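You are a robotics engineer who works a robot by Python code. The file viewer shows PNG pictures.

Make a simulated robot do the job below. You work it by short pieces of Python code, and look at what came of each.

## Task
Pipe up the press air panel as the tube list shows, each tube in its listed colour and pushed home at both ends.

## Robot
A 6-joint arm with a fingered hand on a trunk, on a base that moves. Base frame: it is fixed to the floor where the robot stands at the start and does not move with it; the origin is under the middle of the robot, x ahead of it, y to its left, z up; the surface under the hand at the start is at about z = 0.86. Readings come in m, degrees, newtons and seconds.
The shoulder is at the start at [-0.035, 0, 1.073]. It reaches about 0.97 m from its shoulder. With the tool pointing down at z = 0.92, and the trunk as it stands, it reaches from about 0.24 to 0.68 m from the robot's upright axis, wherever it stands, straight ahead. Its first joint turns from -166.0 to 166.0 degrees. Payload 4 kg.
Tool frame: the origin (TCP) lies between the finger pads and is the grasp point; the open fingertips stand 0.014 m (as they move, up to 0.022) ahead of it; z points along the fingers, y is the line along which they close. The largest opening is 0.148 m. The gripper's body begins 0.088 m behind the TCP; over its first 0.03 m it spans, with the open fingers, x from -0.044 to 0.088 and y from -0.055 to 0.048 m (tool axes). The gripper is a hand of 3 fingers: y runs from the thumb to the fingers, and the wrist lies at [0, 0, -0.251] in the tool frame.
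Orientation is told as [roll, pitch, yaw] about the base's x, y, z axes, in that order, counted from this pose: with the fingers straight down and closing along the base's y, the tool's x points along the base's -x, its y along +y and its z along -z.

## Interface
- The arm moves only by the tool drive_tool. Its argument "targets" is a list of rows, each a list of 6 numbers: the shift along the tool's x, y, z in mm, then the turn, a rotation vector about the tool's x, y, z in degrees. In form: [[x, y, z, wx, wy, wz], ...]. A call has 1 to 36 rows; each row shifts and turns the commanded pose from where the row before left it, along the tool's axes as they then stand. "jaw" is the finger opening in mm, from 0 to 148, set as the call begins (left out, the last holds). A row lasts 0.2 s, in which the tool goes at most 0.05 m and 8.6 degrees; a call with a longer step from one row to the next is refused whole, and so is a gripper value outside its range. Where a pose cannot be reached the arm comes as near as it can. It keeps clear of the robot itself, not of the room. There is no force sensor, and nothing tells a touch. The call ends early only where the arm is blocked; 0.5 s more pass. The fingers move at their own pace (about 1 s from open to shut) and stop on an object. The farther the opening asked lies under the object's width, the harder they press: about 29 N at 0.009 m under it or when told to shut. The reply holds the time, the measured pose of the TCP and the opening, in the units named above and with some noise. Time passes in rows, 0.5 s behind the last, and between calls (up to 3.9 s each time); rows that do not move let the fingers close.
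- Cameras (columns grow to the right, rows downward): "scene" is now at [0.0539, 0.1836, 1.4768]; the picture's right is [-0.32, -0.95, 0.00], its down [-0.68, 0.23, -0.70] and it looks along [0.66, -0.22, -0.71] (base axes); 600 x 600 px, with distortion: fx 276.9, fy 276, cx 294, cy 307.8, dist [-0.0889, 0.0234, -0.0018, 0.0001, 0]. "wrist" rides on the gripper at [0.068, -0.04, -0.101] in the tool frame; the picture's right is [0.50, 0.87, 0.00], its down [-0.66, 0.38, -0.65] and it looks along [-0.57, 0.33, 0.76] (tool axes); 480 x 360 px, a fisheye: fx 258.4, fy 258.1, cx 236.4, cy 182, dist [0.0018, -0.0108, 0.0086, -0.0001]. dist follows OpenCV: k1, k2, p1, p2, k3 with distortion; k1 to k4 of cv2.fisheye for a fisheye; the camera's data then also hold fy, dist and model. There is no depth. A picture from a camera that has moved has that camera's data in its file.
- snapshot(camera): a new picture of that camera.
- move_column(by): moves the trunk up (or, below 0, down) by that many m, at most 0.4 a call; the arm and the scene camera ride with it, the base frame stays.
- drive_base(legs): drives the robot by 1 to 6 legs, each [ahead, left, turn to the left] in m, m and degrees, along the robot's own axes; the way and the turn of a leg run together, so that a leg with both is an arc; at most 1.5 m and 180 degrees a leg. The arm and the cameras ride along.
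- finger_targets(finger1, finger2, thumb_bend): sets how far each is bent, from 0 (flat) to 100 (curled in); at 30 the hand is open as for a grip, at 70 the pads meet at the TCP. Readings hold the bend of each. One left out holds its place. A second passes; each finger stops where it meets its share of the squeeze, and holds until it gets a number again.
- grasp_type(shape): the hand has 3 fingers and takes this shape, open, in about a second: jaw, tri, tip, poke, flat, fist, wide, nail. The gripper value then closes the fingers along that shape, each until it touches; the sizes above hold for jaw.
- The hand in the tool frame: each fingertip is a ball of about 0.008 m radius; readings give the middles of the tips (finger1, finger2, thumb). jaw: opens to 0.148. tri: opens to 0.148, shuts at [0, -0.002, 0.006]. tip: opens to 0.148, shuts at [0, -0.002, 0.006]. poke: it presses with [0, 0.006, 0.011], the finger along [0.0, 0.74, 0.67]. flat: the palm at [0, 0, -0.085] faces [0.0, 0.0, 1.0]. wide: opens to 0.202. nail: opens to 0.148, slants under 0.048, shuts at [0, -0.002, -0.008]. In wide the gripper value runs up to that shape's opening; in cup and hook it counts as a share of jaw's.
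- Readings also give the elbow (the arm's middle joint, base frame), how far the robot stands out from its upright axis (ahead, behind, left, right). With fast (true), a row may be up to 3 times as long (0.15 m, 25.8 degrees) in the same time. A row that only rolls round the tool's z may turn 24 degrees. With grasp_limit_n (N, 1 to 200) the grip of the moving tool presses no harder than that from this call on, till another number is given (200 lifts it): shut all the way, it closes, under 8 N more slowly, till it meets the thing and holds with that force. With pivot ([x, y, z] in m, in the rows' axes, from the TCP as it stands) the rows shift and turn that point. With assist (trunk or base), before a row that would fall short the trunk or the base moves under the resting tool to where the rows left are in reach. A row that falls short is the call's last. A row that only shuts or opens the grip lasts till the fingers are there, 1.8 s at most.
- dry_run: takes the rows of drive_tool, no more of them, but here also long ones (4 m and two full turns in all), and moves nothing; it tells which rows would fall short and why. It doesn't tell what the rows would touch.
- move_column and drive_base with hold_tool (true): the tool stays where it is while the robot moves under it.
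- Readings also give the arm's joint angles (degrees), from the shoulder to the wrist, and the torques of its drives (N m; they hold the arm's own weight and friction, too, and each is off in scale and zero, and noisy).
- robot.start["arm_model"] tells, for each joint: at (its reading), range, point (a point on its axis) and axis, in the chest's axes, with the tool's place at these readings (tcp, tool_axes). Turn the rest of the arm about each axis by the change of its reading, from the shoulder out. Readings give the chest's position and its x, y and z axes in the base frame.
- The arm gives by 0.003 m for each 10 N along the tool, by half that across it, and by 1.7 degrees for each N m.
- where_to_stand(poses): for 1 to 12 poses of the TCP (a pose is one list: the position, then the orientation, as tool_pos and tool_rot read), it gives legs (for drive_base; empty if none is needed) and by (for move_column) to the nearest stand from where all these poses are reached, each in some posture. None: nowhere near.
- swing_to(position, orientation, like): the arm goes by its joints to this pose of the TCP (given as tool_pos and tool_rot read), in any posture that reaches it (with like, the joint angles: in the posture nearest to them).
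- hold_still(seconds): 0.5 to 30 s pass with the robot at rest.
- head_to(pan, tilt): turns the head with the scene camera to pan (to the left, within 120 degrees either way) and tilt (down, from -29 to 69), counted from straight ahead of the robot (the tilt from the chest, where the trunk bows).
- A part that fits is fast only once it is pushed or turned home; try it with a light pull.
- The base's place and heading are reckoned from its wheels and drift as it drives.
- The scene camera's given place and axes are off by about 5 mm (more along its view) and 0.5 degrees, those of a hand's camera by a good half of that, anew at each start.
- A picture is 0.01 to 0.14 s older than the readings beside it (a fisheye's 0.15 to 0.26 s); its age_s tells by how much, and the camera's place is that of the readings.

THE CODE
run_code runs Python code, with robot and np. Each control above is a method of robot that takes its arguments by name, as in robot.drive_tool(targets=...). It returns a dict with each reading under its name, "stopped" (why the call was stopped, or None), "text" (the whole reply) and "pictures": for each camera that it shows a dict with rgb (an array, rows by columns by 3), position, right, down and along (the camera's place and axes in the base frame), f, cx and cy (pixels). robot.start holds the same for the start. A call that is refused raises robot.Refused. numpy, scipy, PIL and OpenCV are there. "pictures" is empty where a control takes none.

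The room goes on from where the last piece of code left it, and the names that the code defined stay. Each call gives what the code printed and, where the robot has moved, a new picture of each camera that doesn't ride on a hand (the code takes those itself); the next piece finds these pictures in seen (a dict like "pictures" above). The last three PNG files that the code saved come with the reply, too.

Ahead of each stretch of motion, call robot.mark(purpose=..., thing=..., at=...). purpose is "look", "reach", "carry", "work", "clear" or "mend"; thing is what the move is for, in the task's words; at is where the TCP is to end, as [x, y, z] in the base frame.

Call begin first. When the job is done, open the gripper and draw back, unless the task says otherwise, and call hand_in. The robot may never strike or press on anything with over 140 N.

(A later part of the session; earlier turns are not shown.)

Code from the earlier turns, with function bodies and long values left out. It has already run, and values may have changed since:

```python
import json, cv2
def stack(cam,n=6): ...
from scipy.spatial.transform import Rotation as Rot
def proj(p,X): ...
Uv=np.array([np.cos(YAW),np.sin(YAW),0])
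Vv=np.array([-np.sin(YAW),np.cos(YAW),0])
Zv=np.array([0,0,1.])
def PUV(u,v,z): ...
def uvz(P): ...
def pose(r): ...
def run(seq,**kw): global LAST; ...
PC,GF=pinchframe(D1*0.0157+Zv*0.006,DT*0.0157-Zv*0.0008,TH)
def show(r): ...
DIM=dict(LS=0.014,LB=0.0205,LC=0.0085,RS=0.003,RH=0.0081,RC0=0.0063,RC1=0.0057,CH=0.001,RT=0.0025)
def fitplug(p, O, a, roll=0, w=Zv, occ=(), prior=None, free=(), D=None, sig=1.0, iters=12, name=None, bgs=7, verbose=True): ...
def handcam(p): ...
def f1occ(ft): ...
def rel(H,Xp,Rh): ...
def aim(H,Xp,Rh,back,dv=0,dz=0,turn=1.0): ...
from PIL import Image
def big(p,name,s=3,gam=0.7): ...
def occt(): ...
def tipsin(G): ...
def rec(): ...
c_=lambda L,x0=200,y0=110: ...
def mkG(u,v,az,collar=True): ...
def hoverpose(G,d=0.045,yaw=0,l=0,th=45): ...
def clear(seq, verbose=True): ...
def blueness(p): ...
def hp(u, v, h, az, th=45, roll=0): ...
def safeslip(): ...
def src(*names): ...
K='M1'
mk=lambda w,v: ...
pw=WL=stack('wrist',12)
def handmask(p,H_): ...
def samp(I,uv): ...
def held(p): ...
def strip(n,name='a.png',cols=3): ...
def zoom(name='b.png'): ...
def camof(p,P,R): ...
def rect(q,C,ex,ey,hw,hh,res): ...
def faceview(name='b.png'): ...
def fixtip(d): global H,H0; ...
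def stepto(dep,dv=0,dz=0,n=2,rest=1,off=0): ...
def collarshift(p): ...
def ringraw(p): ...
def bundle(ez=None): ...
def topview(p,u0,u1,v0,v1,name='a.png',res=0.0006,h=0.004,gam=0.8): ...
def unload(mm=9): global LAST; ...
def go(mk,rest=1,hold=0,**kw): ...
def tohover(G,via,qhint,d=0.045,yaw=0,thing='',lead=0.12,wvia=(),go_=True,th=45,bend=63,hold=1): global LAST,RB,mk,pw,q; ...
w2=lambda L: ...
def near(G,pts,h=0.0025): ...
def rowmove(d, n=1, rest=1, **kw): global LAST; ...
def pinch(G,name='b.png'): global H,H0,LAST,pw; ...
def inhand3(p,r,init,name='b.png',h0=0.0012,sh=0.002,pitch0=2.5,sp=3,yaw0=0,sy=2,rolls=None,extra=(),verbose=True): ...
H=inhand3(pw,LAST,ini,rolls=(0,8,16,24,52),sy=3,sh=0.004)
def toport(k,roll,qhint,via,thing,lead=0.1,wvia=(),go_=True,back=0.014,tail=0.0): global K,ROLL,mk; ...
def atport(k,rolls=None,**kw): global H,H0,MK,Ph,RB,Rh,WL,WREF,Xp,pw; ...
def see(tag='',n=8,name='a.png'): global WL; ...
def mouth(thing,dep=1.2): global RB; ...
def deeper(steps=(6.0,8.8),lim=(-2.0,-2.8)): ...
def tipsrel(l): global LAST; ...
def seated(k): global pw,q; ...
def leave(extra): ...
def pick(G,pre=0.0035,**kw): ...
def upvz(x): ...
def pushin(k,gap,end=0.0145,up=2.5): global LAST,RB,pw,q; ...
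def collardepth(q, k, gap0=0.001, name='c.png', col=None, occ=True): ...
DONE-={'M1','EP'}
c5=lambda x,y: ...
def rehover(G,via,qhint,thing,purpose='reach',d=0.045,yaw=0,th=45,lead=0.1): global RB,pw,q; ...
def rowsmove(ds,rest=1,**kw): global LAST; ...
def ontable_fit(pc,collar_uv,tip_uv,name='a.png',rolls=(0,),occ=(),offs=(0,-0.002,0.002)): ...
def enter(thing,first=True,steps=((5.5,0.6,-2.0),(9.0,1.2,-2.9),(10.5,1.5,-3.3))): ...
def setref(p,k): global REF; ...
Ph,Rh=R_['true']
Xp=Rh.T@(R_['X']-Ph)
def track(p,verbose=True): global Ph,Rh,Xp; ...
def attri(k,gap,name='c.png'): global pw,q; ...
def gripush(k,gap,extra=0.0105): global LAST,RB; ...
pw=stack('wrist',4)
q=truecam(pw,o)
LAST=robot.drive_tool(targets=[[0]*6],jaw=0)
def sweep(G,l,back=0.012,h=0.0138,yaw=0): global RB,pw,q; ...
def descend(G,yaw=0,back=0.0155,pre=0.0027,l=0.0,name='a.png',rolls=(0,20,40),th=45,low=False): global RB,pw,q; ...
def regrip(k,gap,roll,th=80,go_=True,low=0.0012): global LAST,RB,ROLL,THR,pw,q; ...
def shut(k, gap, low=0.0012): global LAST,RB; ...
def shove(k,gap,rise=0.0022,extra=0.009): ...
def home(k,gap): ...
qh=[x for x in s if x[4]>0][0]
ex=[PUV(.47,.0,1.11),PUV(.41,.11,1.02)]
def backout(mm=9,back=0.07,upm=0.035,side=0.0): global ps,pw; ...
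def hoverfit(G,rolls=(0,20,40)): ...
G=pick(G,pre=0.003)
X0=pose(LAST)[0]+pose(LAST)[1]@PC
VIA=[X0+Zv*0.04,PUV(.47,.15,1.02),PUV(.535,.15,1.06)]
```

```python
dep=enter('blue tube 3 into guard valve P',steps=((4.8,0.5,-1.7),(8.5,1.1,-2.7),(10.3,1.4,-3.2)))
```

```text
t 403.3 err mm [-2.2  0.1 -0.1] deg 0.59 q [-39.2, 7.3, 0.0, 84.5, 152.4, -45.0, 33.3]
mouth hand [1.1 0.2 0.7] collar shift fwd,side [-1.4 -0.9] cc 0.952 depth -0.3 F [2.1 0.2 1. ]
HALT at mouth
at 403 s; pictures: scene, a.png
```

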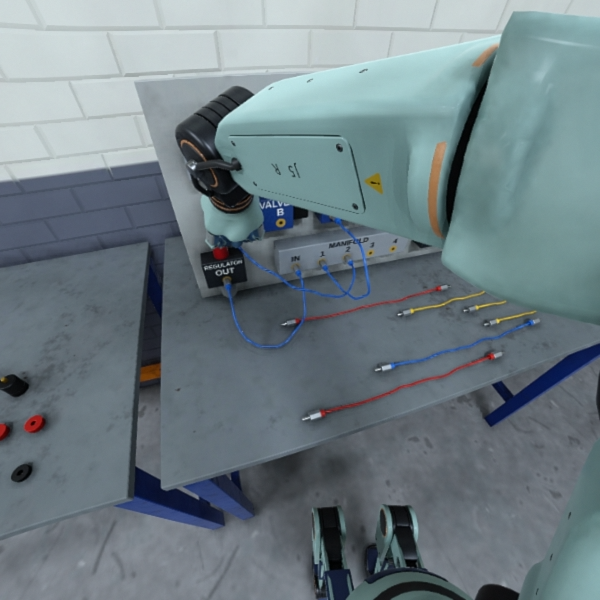

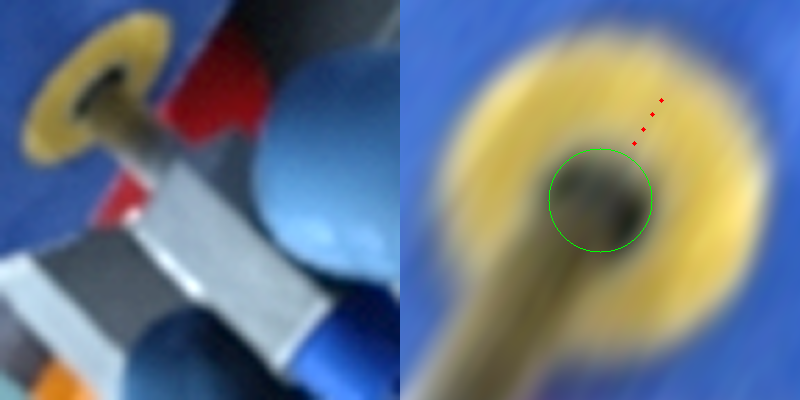

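```python
def retip(d,dep=2.2,off=2.6):
    # the tip really lies d (uvz mm) from where believed: turn the believed plug about the pinch, then re-aim
    global H
    t=Rh.T@((Uv*d[0]+Vv*d[1]+Zv*d[2])*1e-3); H=dict(H); H['tip']=H['tip']+t; a=H['a']+0.8*(t-H['a']*(t@H['a']))/0.029; H['a']=a/np.linalg.norm(a); H['O']=H['tip']-H['a']*DIM['LS']; REF['fix']=REF.get('fix',0)+t
    P0,R0_=pose(LAST); seq=[(P0-Uv*off*1e-3,R0_),aim(H,Xp,Rh,0.002),aim(H,Xp,Rh,0.0),aim(H,Xp,Rh,-dep*1e-3)]
    run(seq+[seq[-1]]); return see('retip')
r=retip((0.6,1.1,-2.0))
```

```text
t 404.6 err mm [ 0.7 -0.8  0.6] deg 0.29 q [-40.3, 6.2, 0.0, 87.8, 146.0, -41.8, 40.6]
retip hand [ 1.6  0.9 -0.8] collar shift fwd,side [-1.5 -1.6] cc 0.957 depth 0.1 F [2.5 0.2 0.7]
at 405 s; pictures: scene, a.png
```

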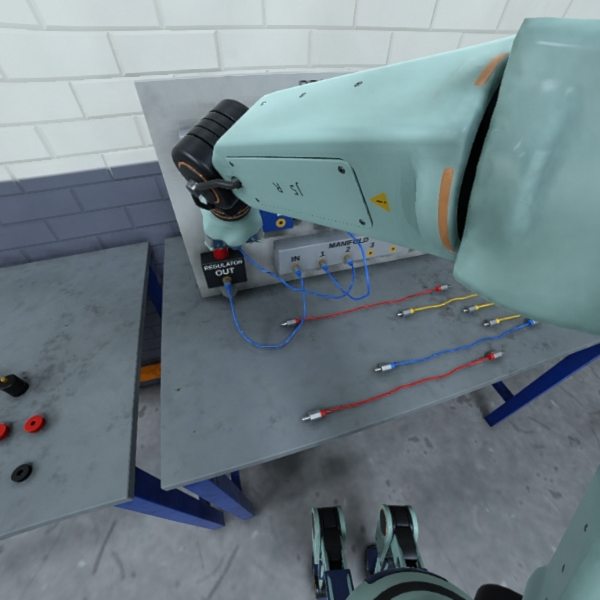

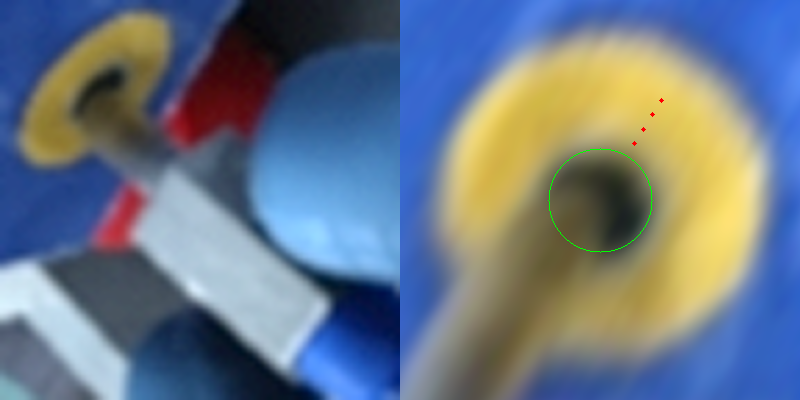

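```python
def touchfit(name='b.png',u0=0.0002):
    ft=np.array(LAST['fingertips']); mid=(ft[0]+ft[1])/2; qh_=handcam(WL); n=ft[1]-ft[0]; n/=np.linalg.norm(n); Uh=Rh.T@Uv
    def prior(O,F):
        n_=n-F[:,0]*(n@F[:,0]); n_/=np.linalg.norm(n_); d=mid-O
        return 3*np.array([d@n_/0.0005,(d@np.cross(F[:,0],n_)-0.001)/0.002,((O+F[:,0]*DIM['LS']-Xp)@Uh-u0)/0.0002,(np.degrees(F[:,0]@GF[:,2])-3)/5])
    kw=dict(w=GF[:,2],occ=f1occ(ft),prior=prior,verbose=False,bgs=8)
    fs=[fitplug(qh_,H['O']-H['a']*0.0015,Rot.from_rotvec(GF[:,2]*y).apply(H['a']),H['roll']+ro,iters=7,**kw) for ro in (-8,4) for y in (0,0.07)]
    f=min(fs,key=lambda f:f['rms']); f=fitplug(qh_,f['O'],f['a'],f['roll'],name=name,**kw); f['tip']=f['O']+f['a']*DIM['LS']; g=GF.T@f['a']
    print('pinch',(f['F'].T@(mid-f['O'])*1000).round(1),'yaw,pitch in hand',np.degrees([np.arctan2(g[1],g[0]),np.arcsin(g[2])]).round(1),'rms',round(f['rms'],2)); rel(f,Xp,Rh); return f
show(LAST); Ht=touchfit()
```

```text
404.6 fingers [68.0, 67.0, 100.0] [[0.0126, 0.0022, 0.005], [-0.0126, 0.0062, 0.0066], [-0.0001, 0.0283, -0.0383]] 0.037
pinch [-14.2  -0.1   1.1] yaw,pitch in hand [3.1 9.4] rms 4.09
tip-port uvz mm [0.  1.4 0.9] yaw,pitch [1.1 5.5]
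at 405 s; pictures: b.png
```

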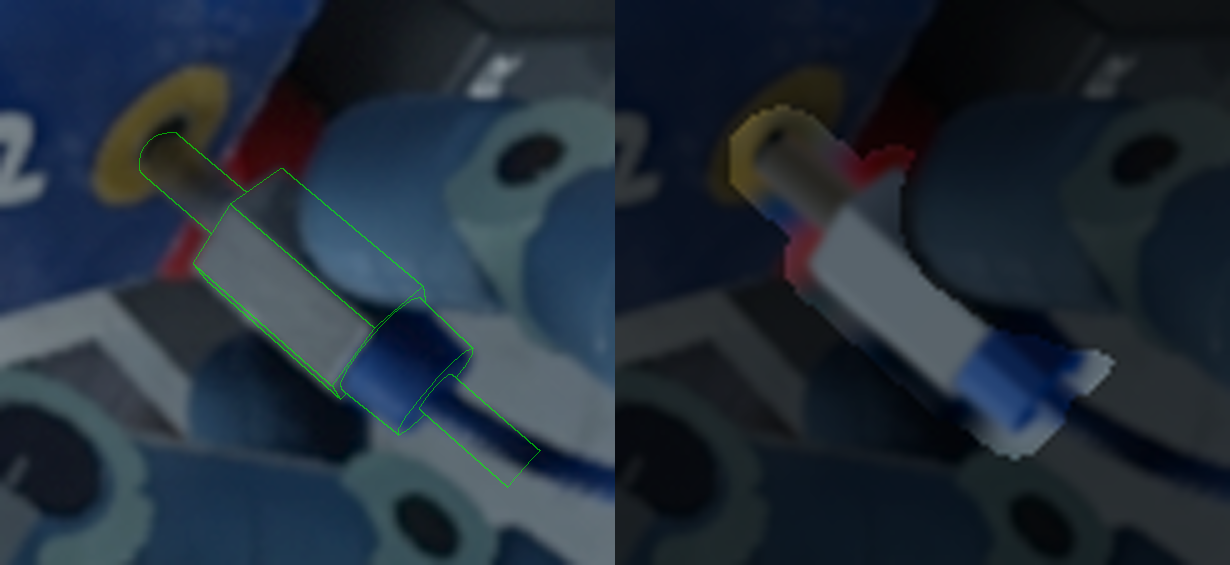

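```python
lat=-Vv*0.0019+Zv*0.0002
rowsmove([-Uv*0.0025,lat,Uv*0.0015,Uv*0.0015],rest=1); r=see('slide'); show(LAST)
```

```text
slide hand [ 3.1 -1.5 -0.6] collar shift fwd,side [-0.8 -2. ] cc 0.911 depth 2.3 F [-0.8  0.8  0.6]
405.7 fingers [68.0, 67.0, 100.0] [[0.0126, 0.0022, 0.005], [-0.0128, 0.0054, 0.0065], [0.0003, 0.0284, -0.0394]] 0.0375
at 406 s; pictures: scene, a.png
```

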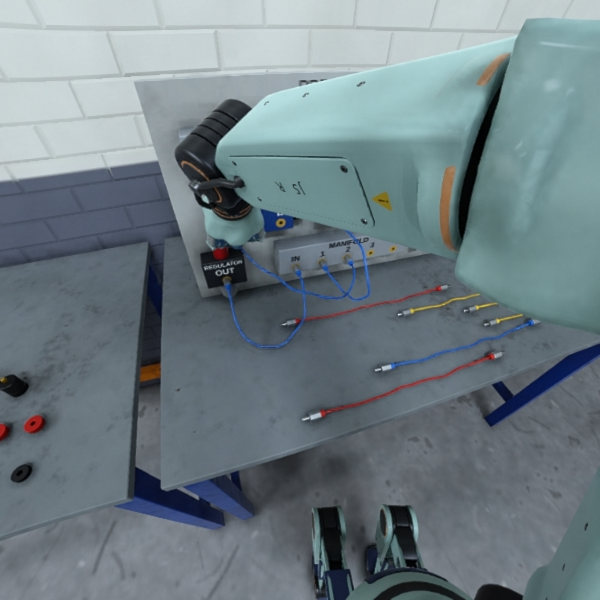

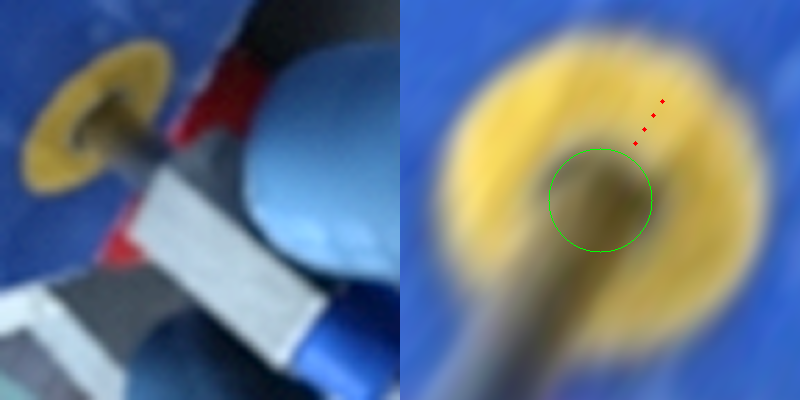

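```python
def holefit(name='b.png',init=None):
    ft=np.array(LAST['fingertips']); mid=(ft[0]+ft[1])/2; qh_=handcam(WL); n=ft[1]-ft[0]; n/=np.linalg.norm(n); Uh=Rh.T@Uv; init=init or H
    def prior(O,F):
        n_=n-F[:,0]*(n@F[:,0]); n_/=np.linalg.norm(n_); d=mid-O; t=uvz(Rh@(O+F[:,0]*((Xp-O)@Uh)/(F[:,0]@Uh)-Xp))
        return 3*np.array([d@n_/0.0004,(d@np.cross(F[:,0],n_)-0.001)/0.002,t[1]/0.0003,t[2]/0.0003])
    occ=f1occ(ft)+[(Xp+Uh*0.002,0.0062)]; kw=dict(w=GF[:,2],occ=occ,prior=prior,verbose=False,bgs=8)
    fs=[fitplug(qh_,init['O']-init['a']*d,init['a'],init['roll']+ro,iters=7,**kw) for ro in (-6,6) for d in (0,0.0015)]
    f=min(fs,key=lambda f:f['rms']); f=fitplug(qh_,f['O'],f['a'],f['roll'],name=name,**kw); f['tip']=f['O']+f['a']*DIM['LS']; e=rel(f,Xp,Rh); return f,e,uvz(Rh@f['a'])
Ht,e,a_=holefit(init=Ht)
```

```text
tip-port uvz mm [1.7 0.1 0.3] yaw,pitch [3.6 3.6]
at 406 s; pictures: b.png
```

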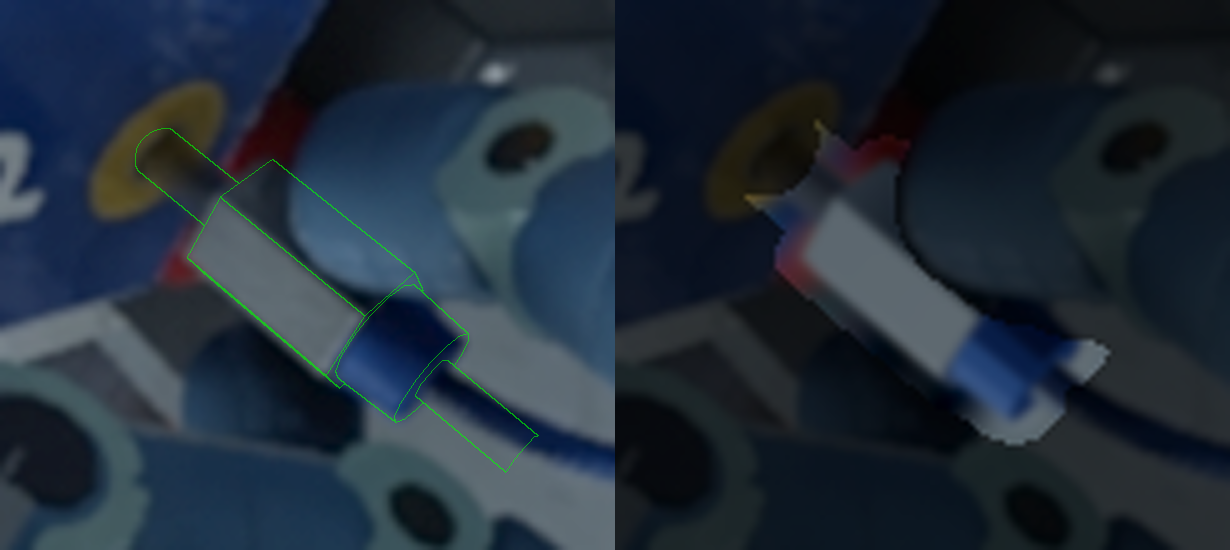

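```python
lat=Vv*0.0016+Zv*0.002
rowsmove([Uv*0.001+lat*0.5,Uv*0.001+lat*0.5,Uv*0.001],rest=1); r=see('in'); Ht,e,a_=holefit(init=Ht); show(LAST)
```

```text
in hand [ 5.7 -0.2  1.5] collar shift fwd,side [-1.5 -1. ] cc 0.948 depth 4.2 F [1.5 1.4 1.6]
tip-port uvz mm [3.7 0.2 0.2] yaw,pitch [ 0.8 -0.2]
406.6 fingers [68.0, 67.0, 100.0] [[0.0126, 0.0022, 0.005], [-0.0128, 0.0054, 0.0065], [0.0002, 0.028, -0.0378]] 0.0374
at 407 s; pictures: scene, a.png, b.png
```

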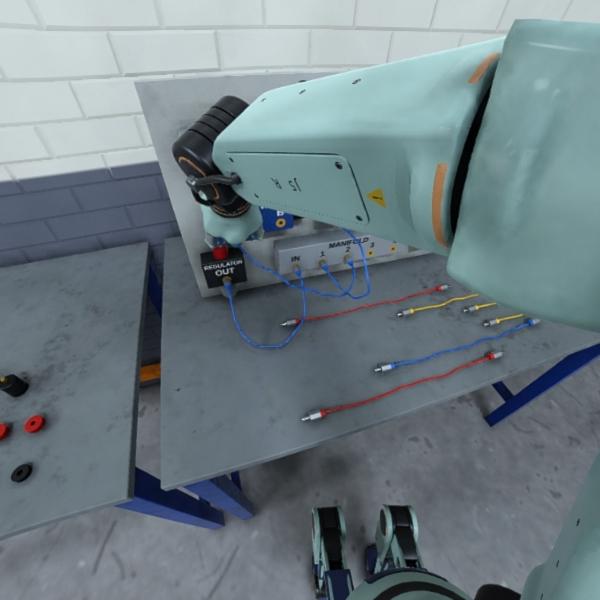

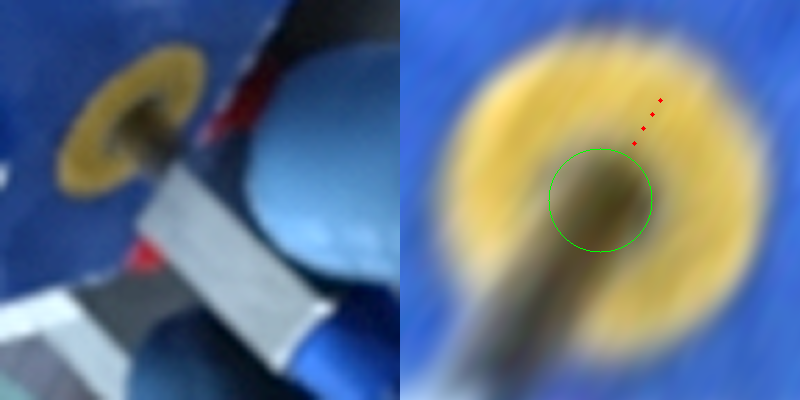

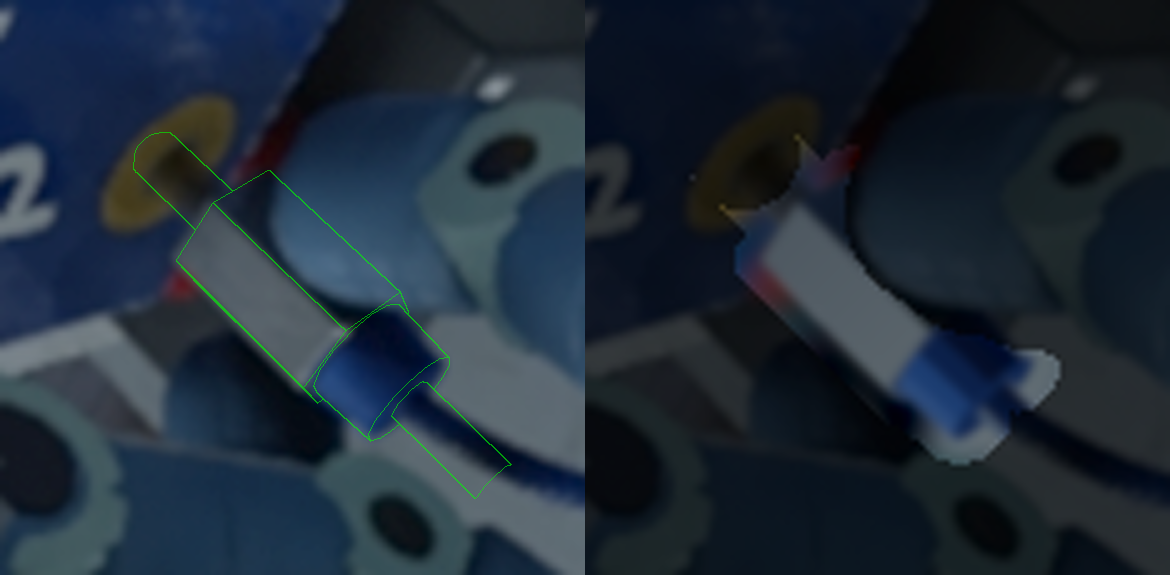

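```python
def onward(d,lat):
    global Ht
    n=int(np.ceil(d/0.0014)); rowsmove([(Uv*d+lat)/n]*n,rest=1); r=see('on'); Ht,e,a_=holefit(init=Ht); return e,a_
e,a_=onward(0.0042,Vv*0.0006+Zv*0.0005)
```

```text
on hand [9.5 0.1 1.8] collar shift fwd,side [-1.7 -0.8] cc 0.972 depth 7.8 F [1.2 1.3 2.2]
tip-port uvz mm [ 7.1  0.3 -0. ] yaw,pitch [ 0.6 -0.9]
at 408 s; pictures: scene, a.png, b.png
```

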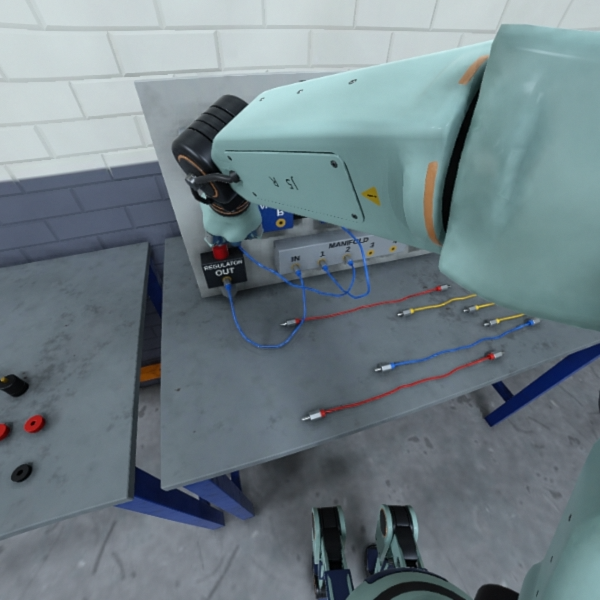

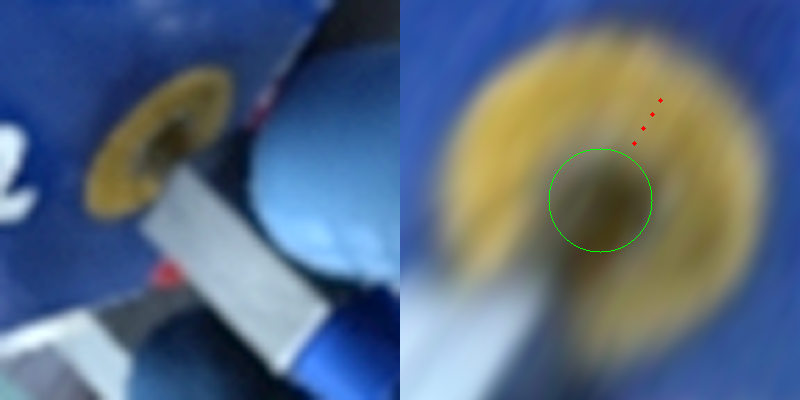

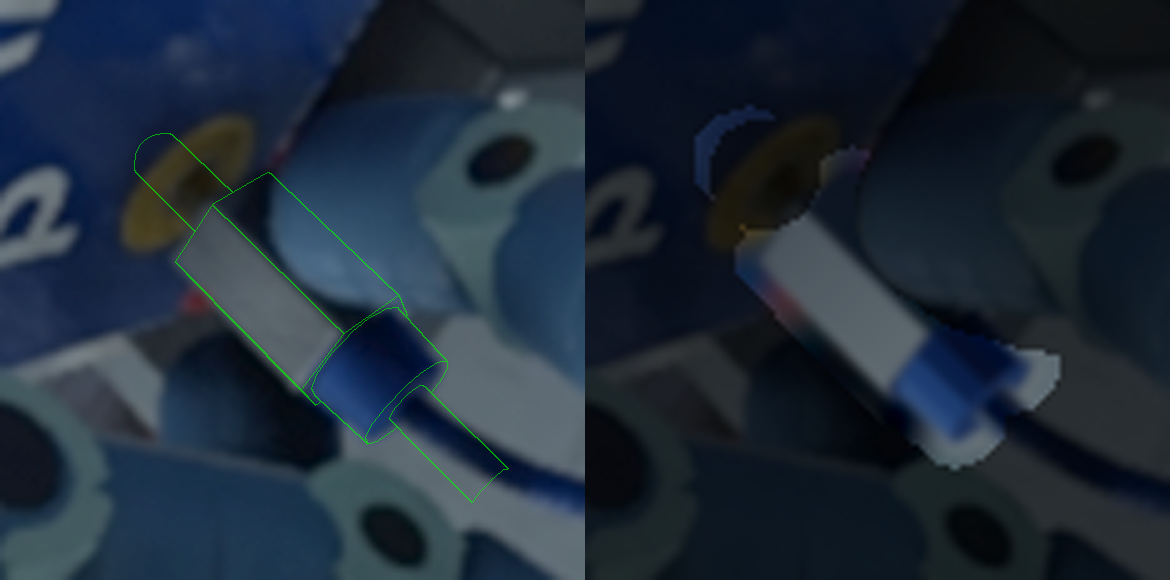

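```python
GAP=0.0068; regrip(K,GAP,-25); big(pw,'w.png',2)
```

```text
t 411.3 err mm [-0.2  1.2  0.2] deg 0.35 q [-44.6, 3.7, 0.0, 120.6, 46.0, -48.0, 115.3]
rings ['GA', 'GB', 'GU'] true-read uvz mm [-1.  -2.9 -1.1] deg 0.15
P3 [-37.2  -1.9  -1.7]
at 411 s; pictures: scene, c.png, w.png
```

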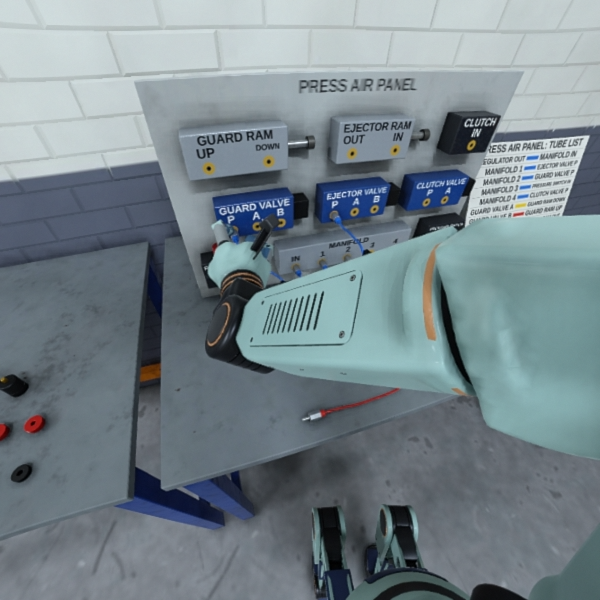

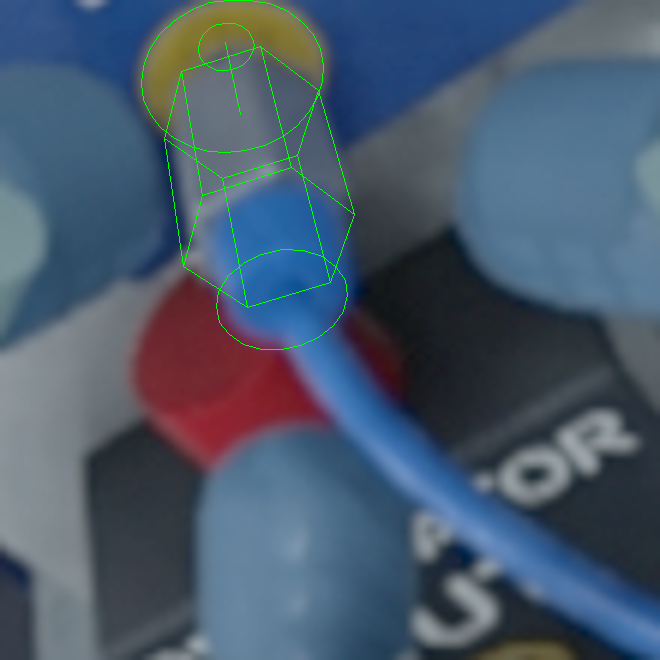

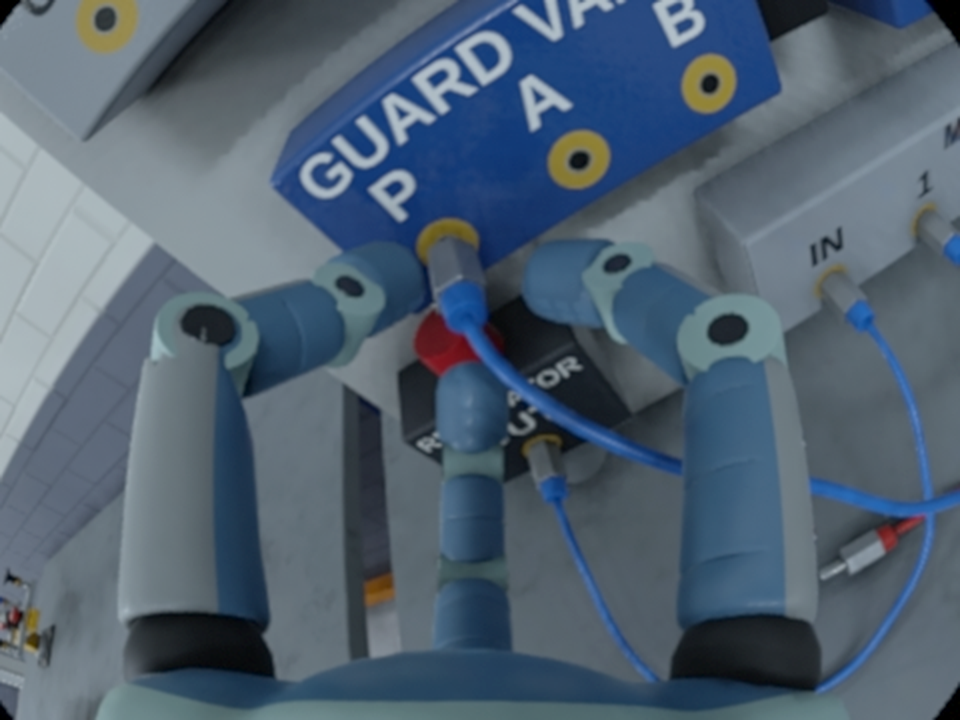

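```python
f=home(K,0.0062)
```

```text
trim [1.2 1.4 0.6]
412.6 jaw [67.0, 67.0, 69.0] [[0.0104, 0.0058, 0.0078], [-0.0103, 0.0061, 0.0068], [0.0004, -0.0109, 0.0073]] 0.004
F [-0.7  0.1  0.2] P3 [-36.1  -0.4  -0.6] tips u [-35.4 -36.4 -32.9]
414.1 jaw [71.0, 71.0, 69.0] [[0.0074, 0.0036, 0.0043], [-0.0074, 0.0041, 0.0035], [0.0003, -0.0072, 0.0024]] 0.0073
F [25.   2.2  2.9] P3 [-32.2   0.2   1.3] tips u [-34.6 -35.4 -34.5]
at 414 s; pictures: scene, b.png, c.png
```

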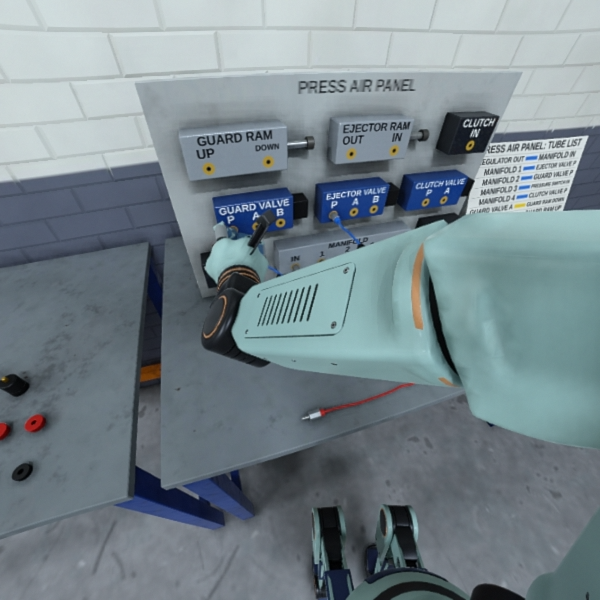

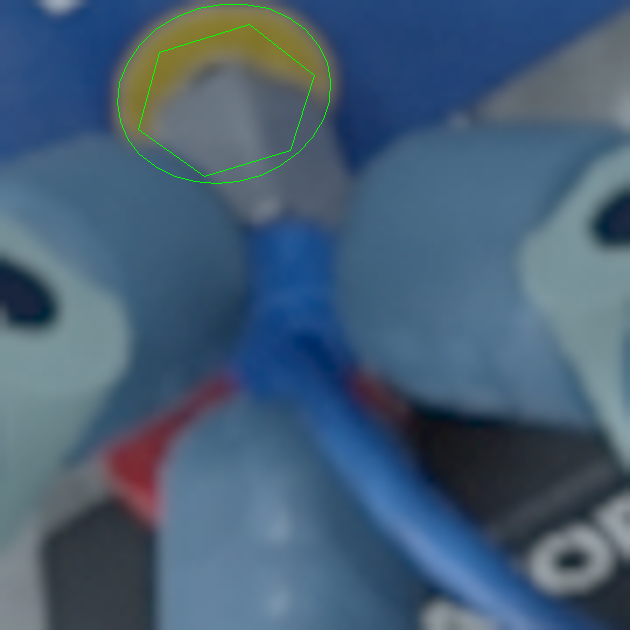

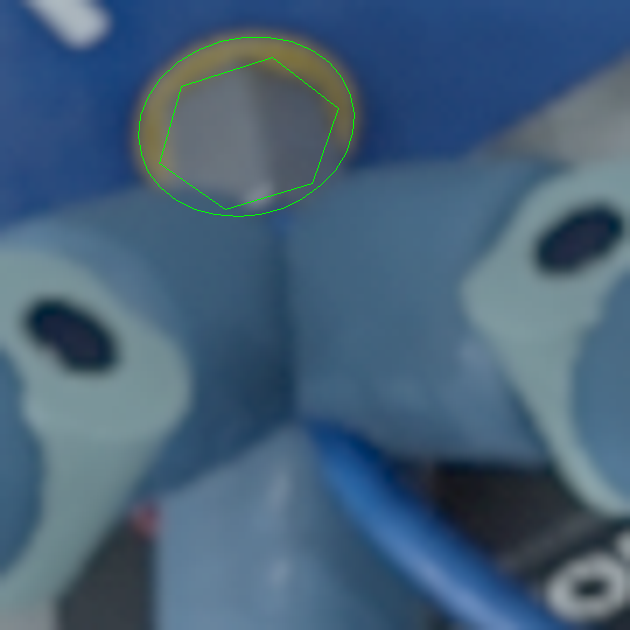

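```python
import inspect
fn=[k for k,v in globals().items() if inspect.isfunction(v)]
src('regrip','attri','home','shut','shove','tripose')
DONE.add('GP'); backout(10); show(LAST); ps=stack('scene',6); big(ps,'s.png',2)
```

```text
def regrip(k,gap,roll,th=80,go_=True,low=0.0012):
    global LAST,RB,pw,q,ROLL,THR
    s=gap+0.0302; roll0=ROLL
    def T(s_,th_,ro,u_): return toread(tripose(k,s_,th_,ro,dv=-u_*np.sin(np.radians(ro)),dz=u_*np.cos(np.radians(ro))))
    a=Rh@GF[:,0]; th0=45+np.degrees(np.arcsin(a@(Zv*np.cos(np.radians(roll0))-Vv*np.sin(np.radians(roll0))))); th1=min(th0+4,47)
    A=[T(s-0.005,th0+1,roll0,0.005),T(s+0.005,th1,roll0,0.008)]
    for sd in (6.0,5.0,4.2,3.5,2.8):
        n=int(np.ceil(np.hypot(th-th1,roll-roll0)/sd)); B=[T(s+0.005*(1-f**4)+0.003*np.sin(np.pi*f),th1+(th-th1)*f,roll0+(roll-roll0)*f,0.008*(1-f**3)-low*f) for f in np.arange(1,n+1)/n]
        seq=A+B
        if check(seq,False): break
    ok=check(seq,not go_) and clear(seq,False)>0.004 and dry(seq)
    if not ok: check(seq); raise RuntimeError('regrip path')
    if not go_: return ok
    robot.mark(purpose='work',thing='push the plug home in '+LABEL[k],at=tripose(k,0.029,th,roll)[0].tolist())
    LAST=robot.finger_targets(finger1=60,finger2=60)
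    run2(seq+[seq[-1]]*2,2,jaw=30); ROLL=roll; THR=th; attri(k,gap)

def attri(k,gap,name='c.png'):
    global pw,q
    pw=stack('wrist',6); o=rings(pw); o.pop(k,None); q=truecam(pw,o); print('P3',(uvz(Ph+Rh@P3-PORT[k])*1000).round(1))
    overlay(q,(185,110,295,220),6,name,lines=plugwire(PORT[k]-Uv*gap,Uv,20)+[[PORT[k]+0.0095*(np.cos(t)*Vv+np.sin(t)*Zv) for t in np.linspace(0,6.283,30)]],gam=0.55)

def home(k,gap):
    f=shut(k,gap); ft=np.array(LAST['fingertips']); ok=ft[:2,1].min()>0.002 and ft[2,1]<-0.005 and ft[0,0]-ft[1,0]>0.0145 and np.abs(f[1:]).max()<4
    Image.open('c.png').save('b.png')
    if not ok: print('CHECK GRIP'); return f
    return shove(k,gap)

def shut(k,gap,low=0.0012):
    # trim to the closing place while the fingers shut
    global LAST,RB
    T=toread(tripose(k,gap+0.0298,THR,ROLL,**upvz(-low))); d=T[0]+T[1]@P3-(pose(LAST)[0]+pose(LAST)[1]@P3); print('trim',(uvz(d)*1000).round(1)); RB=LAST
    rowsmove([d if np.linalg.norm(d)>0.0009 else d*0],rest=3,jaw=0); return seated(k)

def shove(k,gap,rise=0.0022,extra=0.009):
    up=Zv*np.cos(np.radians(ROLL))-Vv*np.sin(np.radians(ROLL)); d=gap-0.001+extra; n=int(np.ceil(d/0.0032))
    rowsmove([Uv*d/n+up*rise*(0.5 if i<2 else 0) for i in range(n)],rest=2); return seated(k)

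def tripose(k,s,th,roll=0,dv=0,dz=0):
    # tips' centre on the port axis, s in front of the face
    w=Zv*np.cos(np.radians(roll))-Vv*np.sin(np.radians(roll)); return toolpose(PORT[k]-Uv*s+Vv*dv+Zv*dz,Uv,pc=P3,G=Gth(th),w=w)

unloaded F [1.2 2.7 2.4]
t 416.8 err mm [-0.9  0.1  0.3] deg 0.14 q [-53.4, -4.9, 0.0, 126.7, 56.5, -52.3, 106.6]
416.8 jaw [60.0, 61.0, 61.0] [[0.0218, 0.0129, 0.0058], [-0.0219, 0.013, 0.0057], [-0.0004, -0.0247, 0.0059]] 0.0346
at 417 s; pictures: scene, w.png, s.png
```

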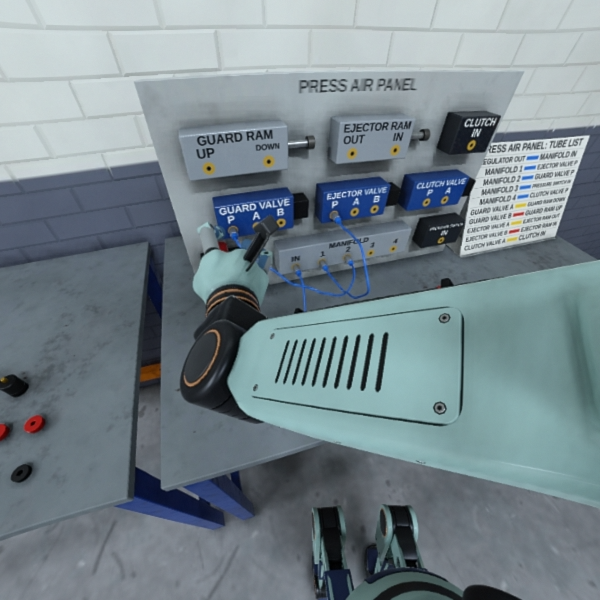

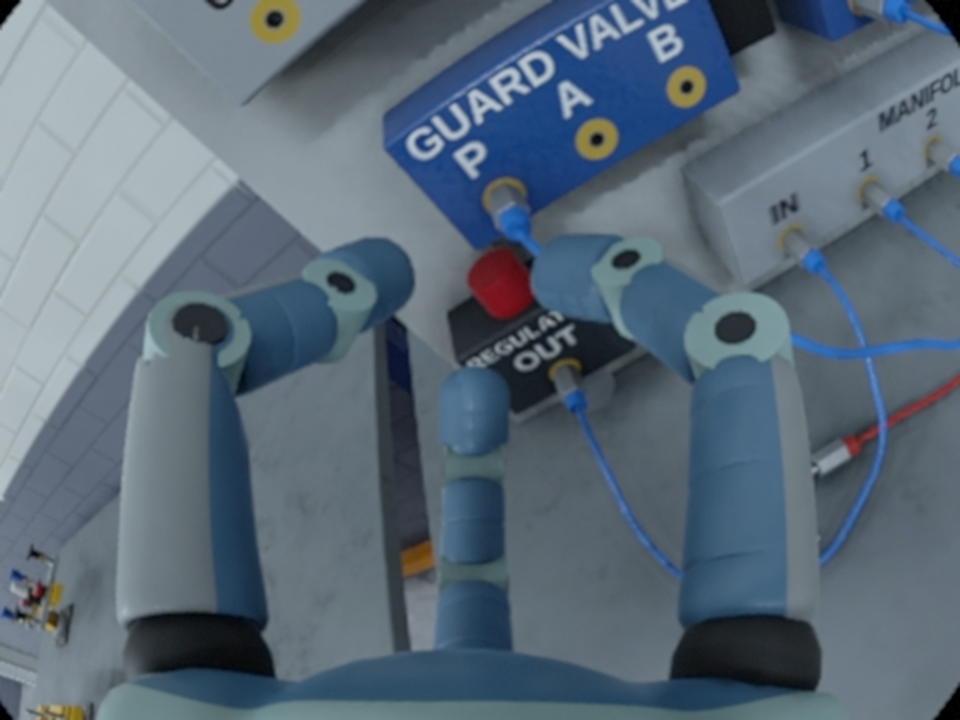

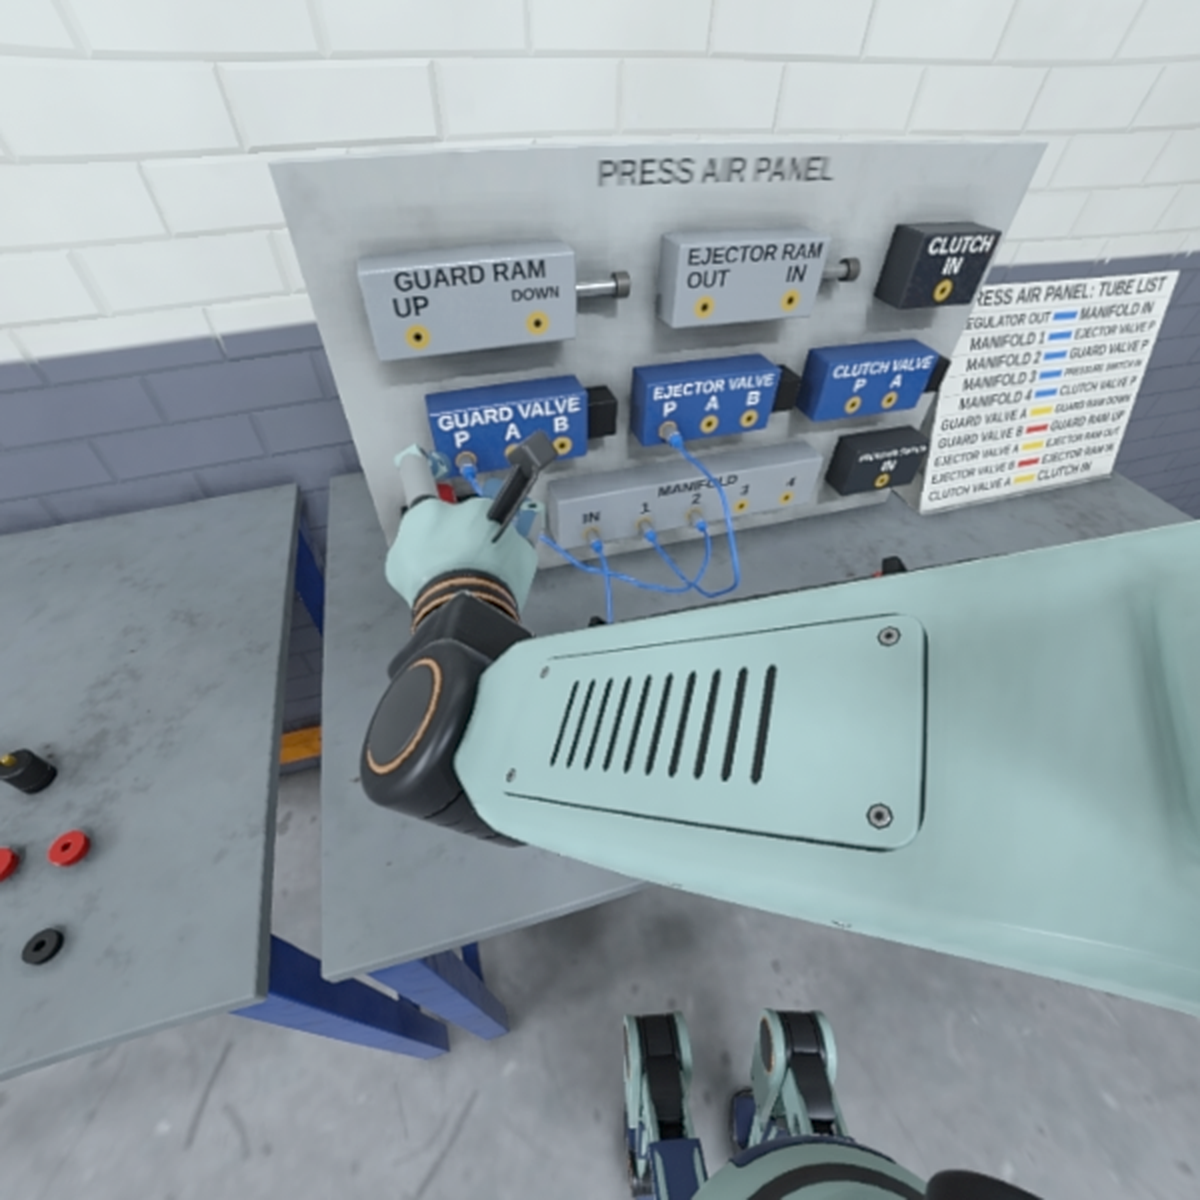

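```python
p0=robot.start['pictures']['scene']; big(p0,'a.png',2)
print(robot.start['text'][:1500])
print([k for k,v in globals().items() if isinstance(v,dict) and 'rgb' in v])
```

```text
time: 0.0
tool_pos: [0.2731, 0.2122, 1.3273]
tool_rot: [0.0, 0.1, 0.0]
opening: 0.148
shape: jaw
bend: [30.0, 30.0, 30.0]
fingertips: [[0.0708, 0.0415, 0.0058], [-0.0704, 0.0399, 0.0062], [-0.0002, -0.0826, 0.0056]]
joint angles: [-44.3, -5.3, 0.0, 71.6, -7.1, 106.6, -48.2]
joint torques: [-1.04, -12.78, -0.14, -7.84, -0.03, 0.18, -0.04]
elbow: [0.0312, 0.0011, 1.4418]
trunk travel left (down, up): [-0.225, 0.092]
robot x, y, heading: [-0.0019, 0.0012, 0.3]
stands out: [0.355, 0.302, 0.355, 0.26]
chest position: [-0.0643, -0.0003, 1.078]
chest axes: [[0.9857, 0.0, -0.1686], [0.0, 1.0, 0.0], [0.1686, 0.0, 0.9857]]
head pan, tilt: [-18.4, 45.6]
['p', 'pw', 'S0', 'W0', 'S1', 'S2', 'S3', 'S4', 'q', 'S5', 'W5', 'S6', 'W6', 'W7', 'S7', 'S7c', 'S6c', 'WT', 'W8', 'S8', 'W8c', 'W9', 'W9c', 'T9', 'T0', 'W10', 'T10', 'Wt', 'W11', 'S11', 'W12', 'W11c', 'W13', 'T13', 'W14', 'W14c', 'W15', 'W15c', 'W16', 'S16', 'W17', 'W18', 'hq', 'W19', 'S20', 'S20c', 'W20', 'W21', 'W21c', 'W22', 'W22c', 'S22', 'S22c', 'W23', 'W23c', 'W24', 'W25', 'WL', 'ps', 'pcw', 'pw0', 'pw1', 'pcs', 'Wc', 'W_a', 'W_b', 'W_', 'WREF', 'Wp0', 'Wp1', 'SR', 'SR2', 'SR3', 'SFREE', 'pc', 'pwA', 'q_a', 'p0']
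at 417 s; pictures: a.png
```

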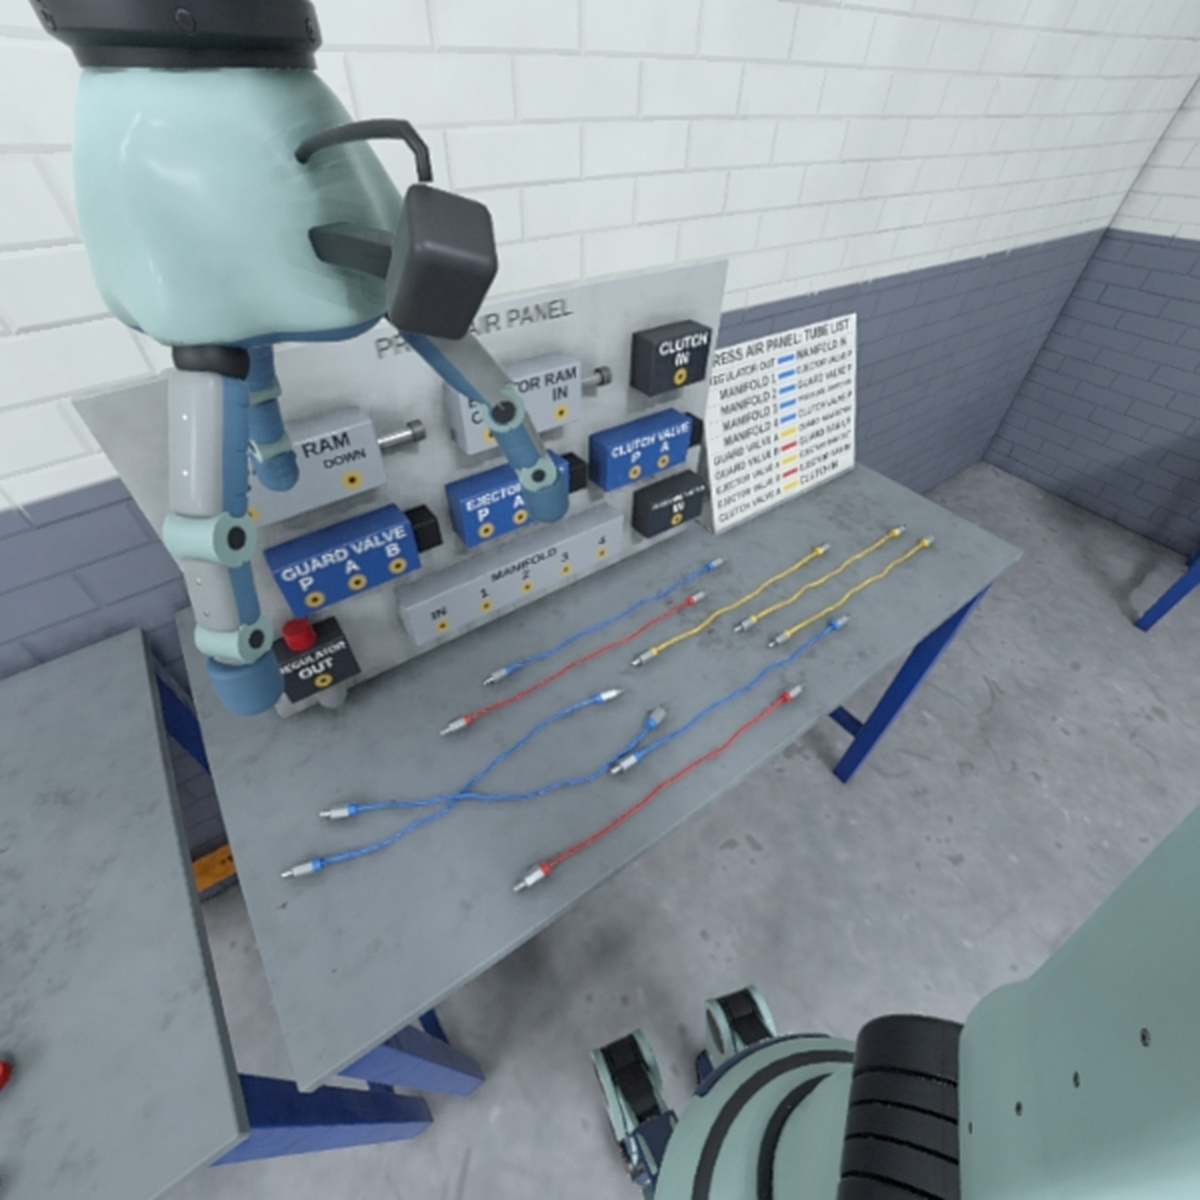

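```python
names=['S0','S1','S2','S3','S4','S5','SR','SR2','SR3']
ims=[]
for n in names:
    p=globals()[n]; a=np.array(p['along']); print(n,np.round(p['position'],2),'az',round(np.degrees(np.arctan2(a[1],a[0]))),'el',round(np.degrees(np.arcsin(a[2]))))
    I=np.clip(p['rgb'],0,255).astype(np.uint8).copy(); cv2.putText(I,n,(5,25),0,0.9,(255,0,0),2); ims.append(I)
Image.fromarray(np.concatenate([np.concatenate(ims[i:i+3],1) for i in (0,3,6)],0)).save('a.png')
```

```text
S0 [0.05 0.18 1.48] az -18 el -46
S1 [0.04 0.15 1.49] az -40 el -35
S2 [0.04 0.24 1.46] az 25 el -60
S3 [-0.03  0.3   1.49] az 95 el -35
S4 [0.06 0.21 1.47] az 1 el -47
S5 [0.06 0.21 1.47] az 1 el -47
SR [0.01 0.12 1.39] az -80 el -28
SR2 [-0.05  0.13  1.39] az -120 el -28
SR3 [0.03 0.17 1.33] az -45 el -69
at 417 s; pictures: a.png
```

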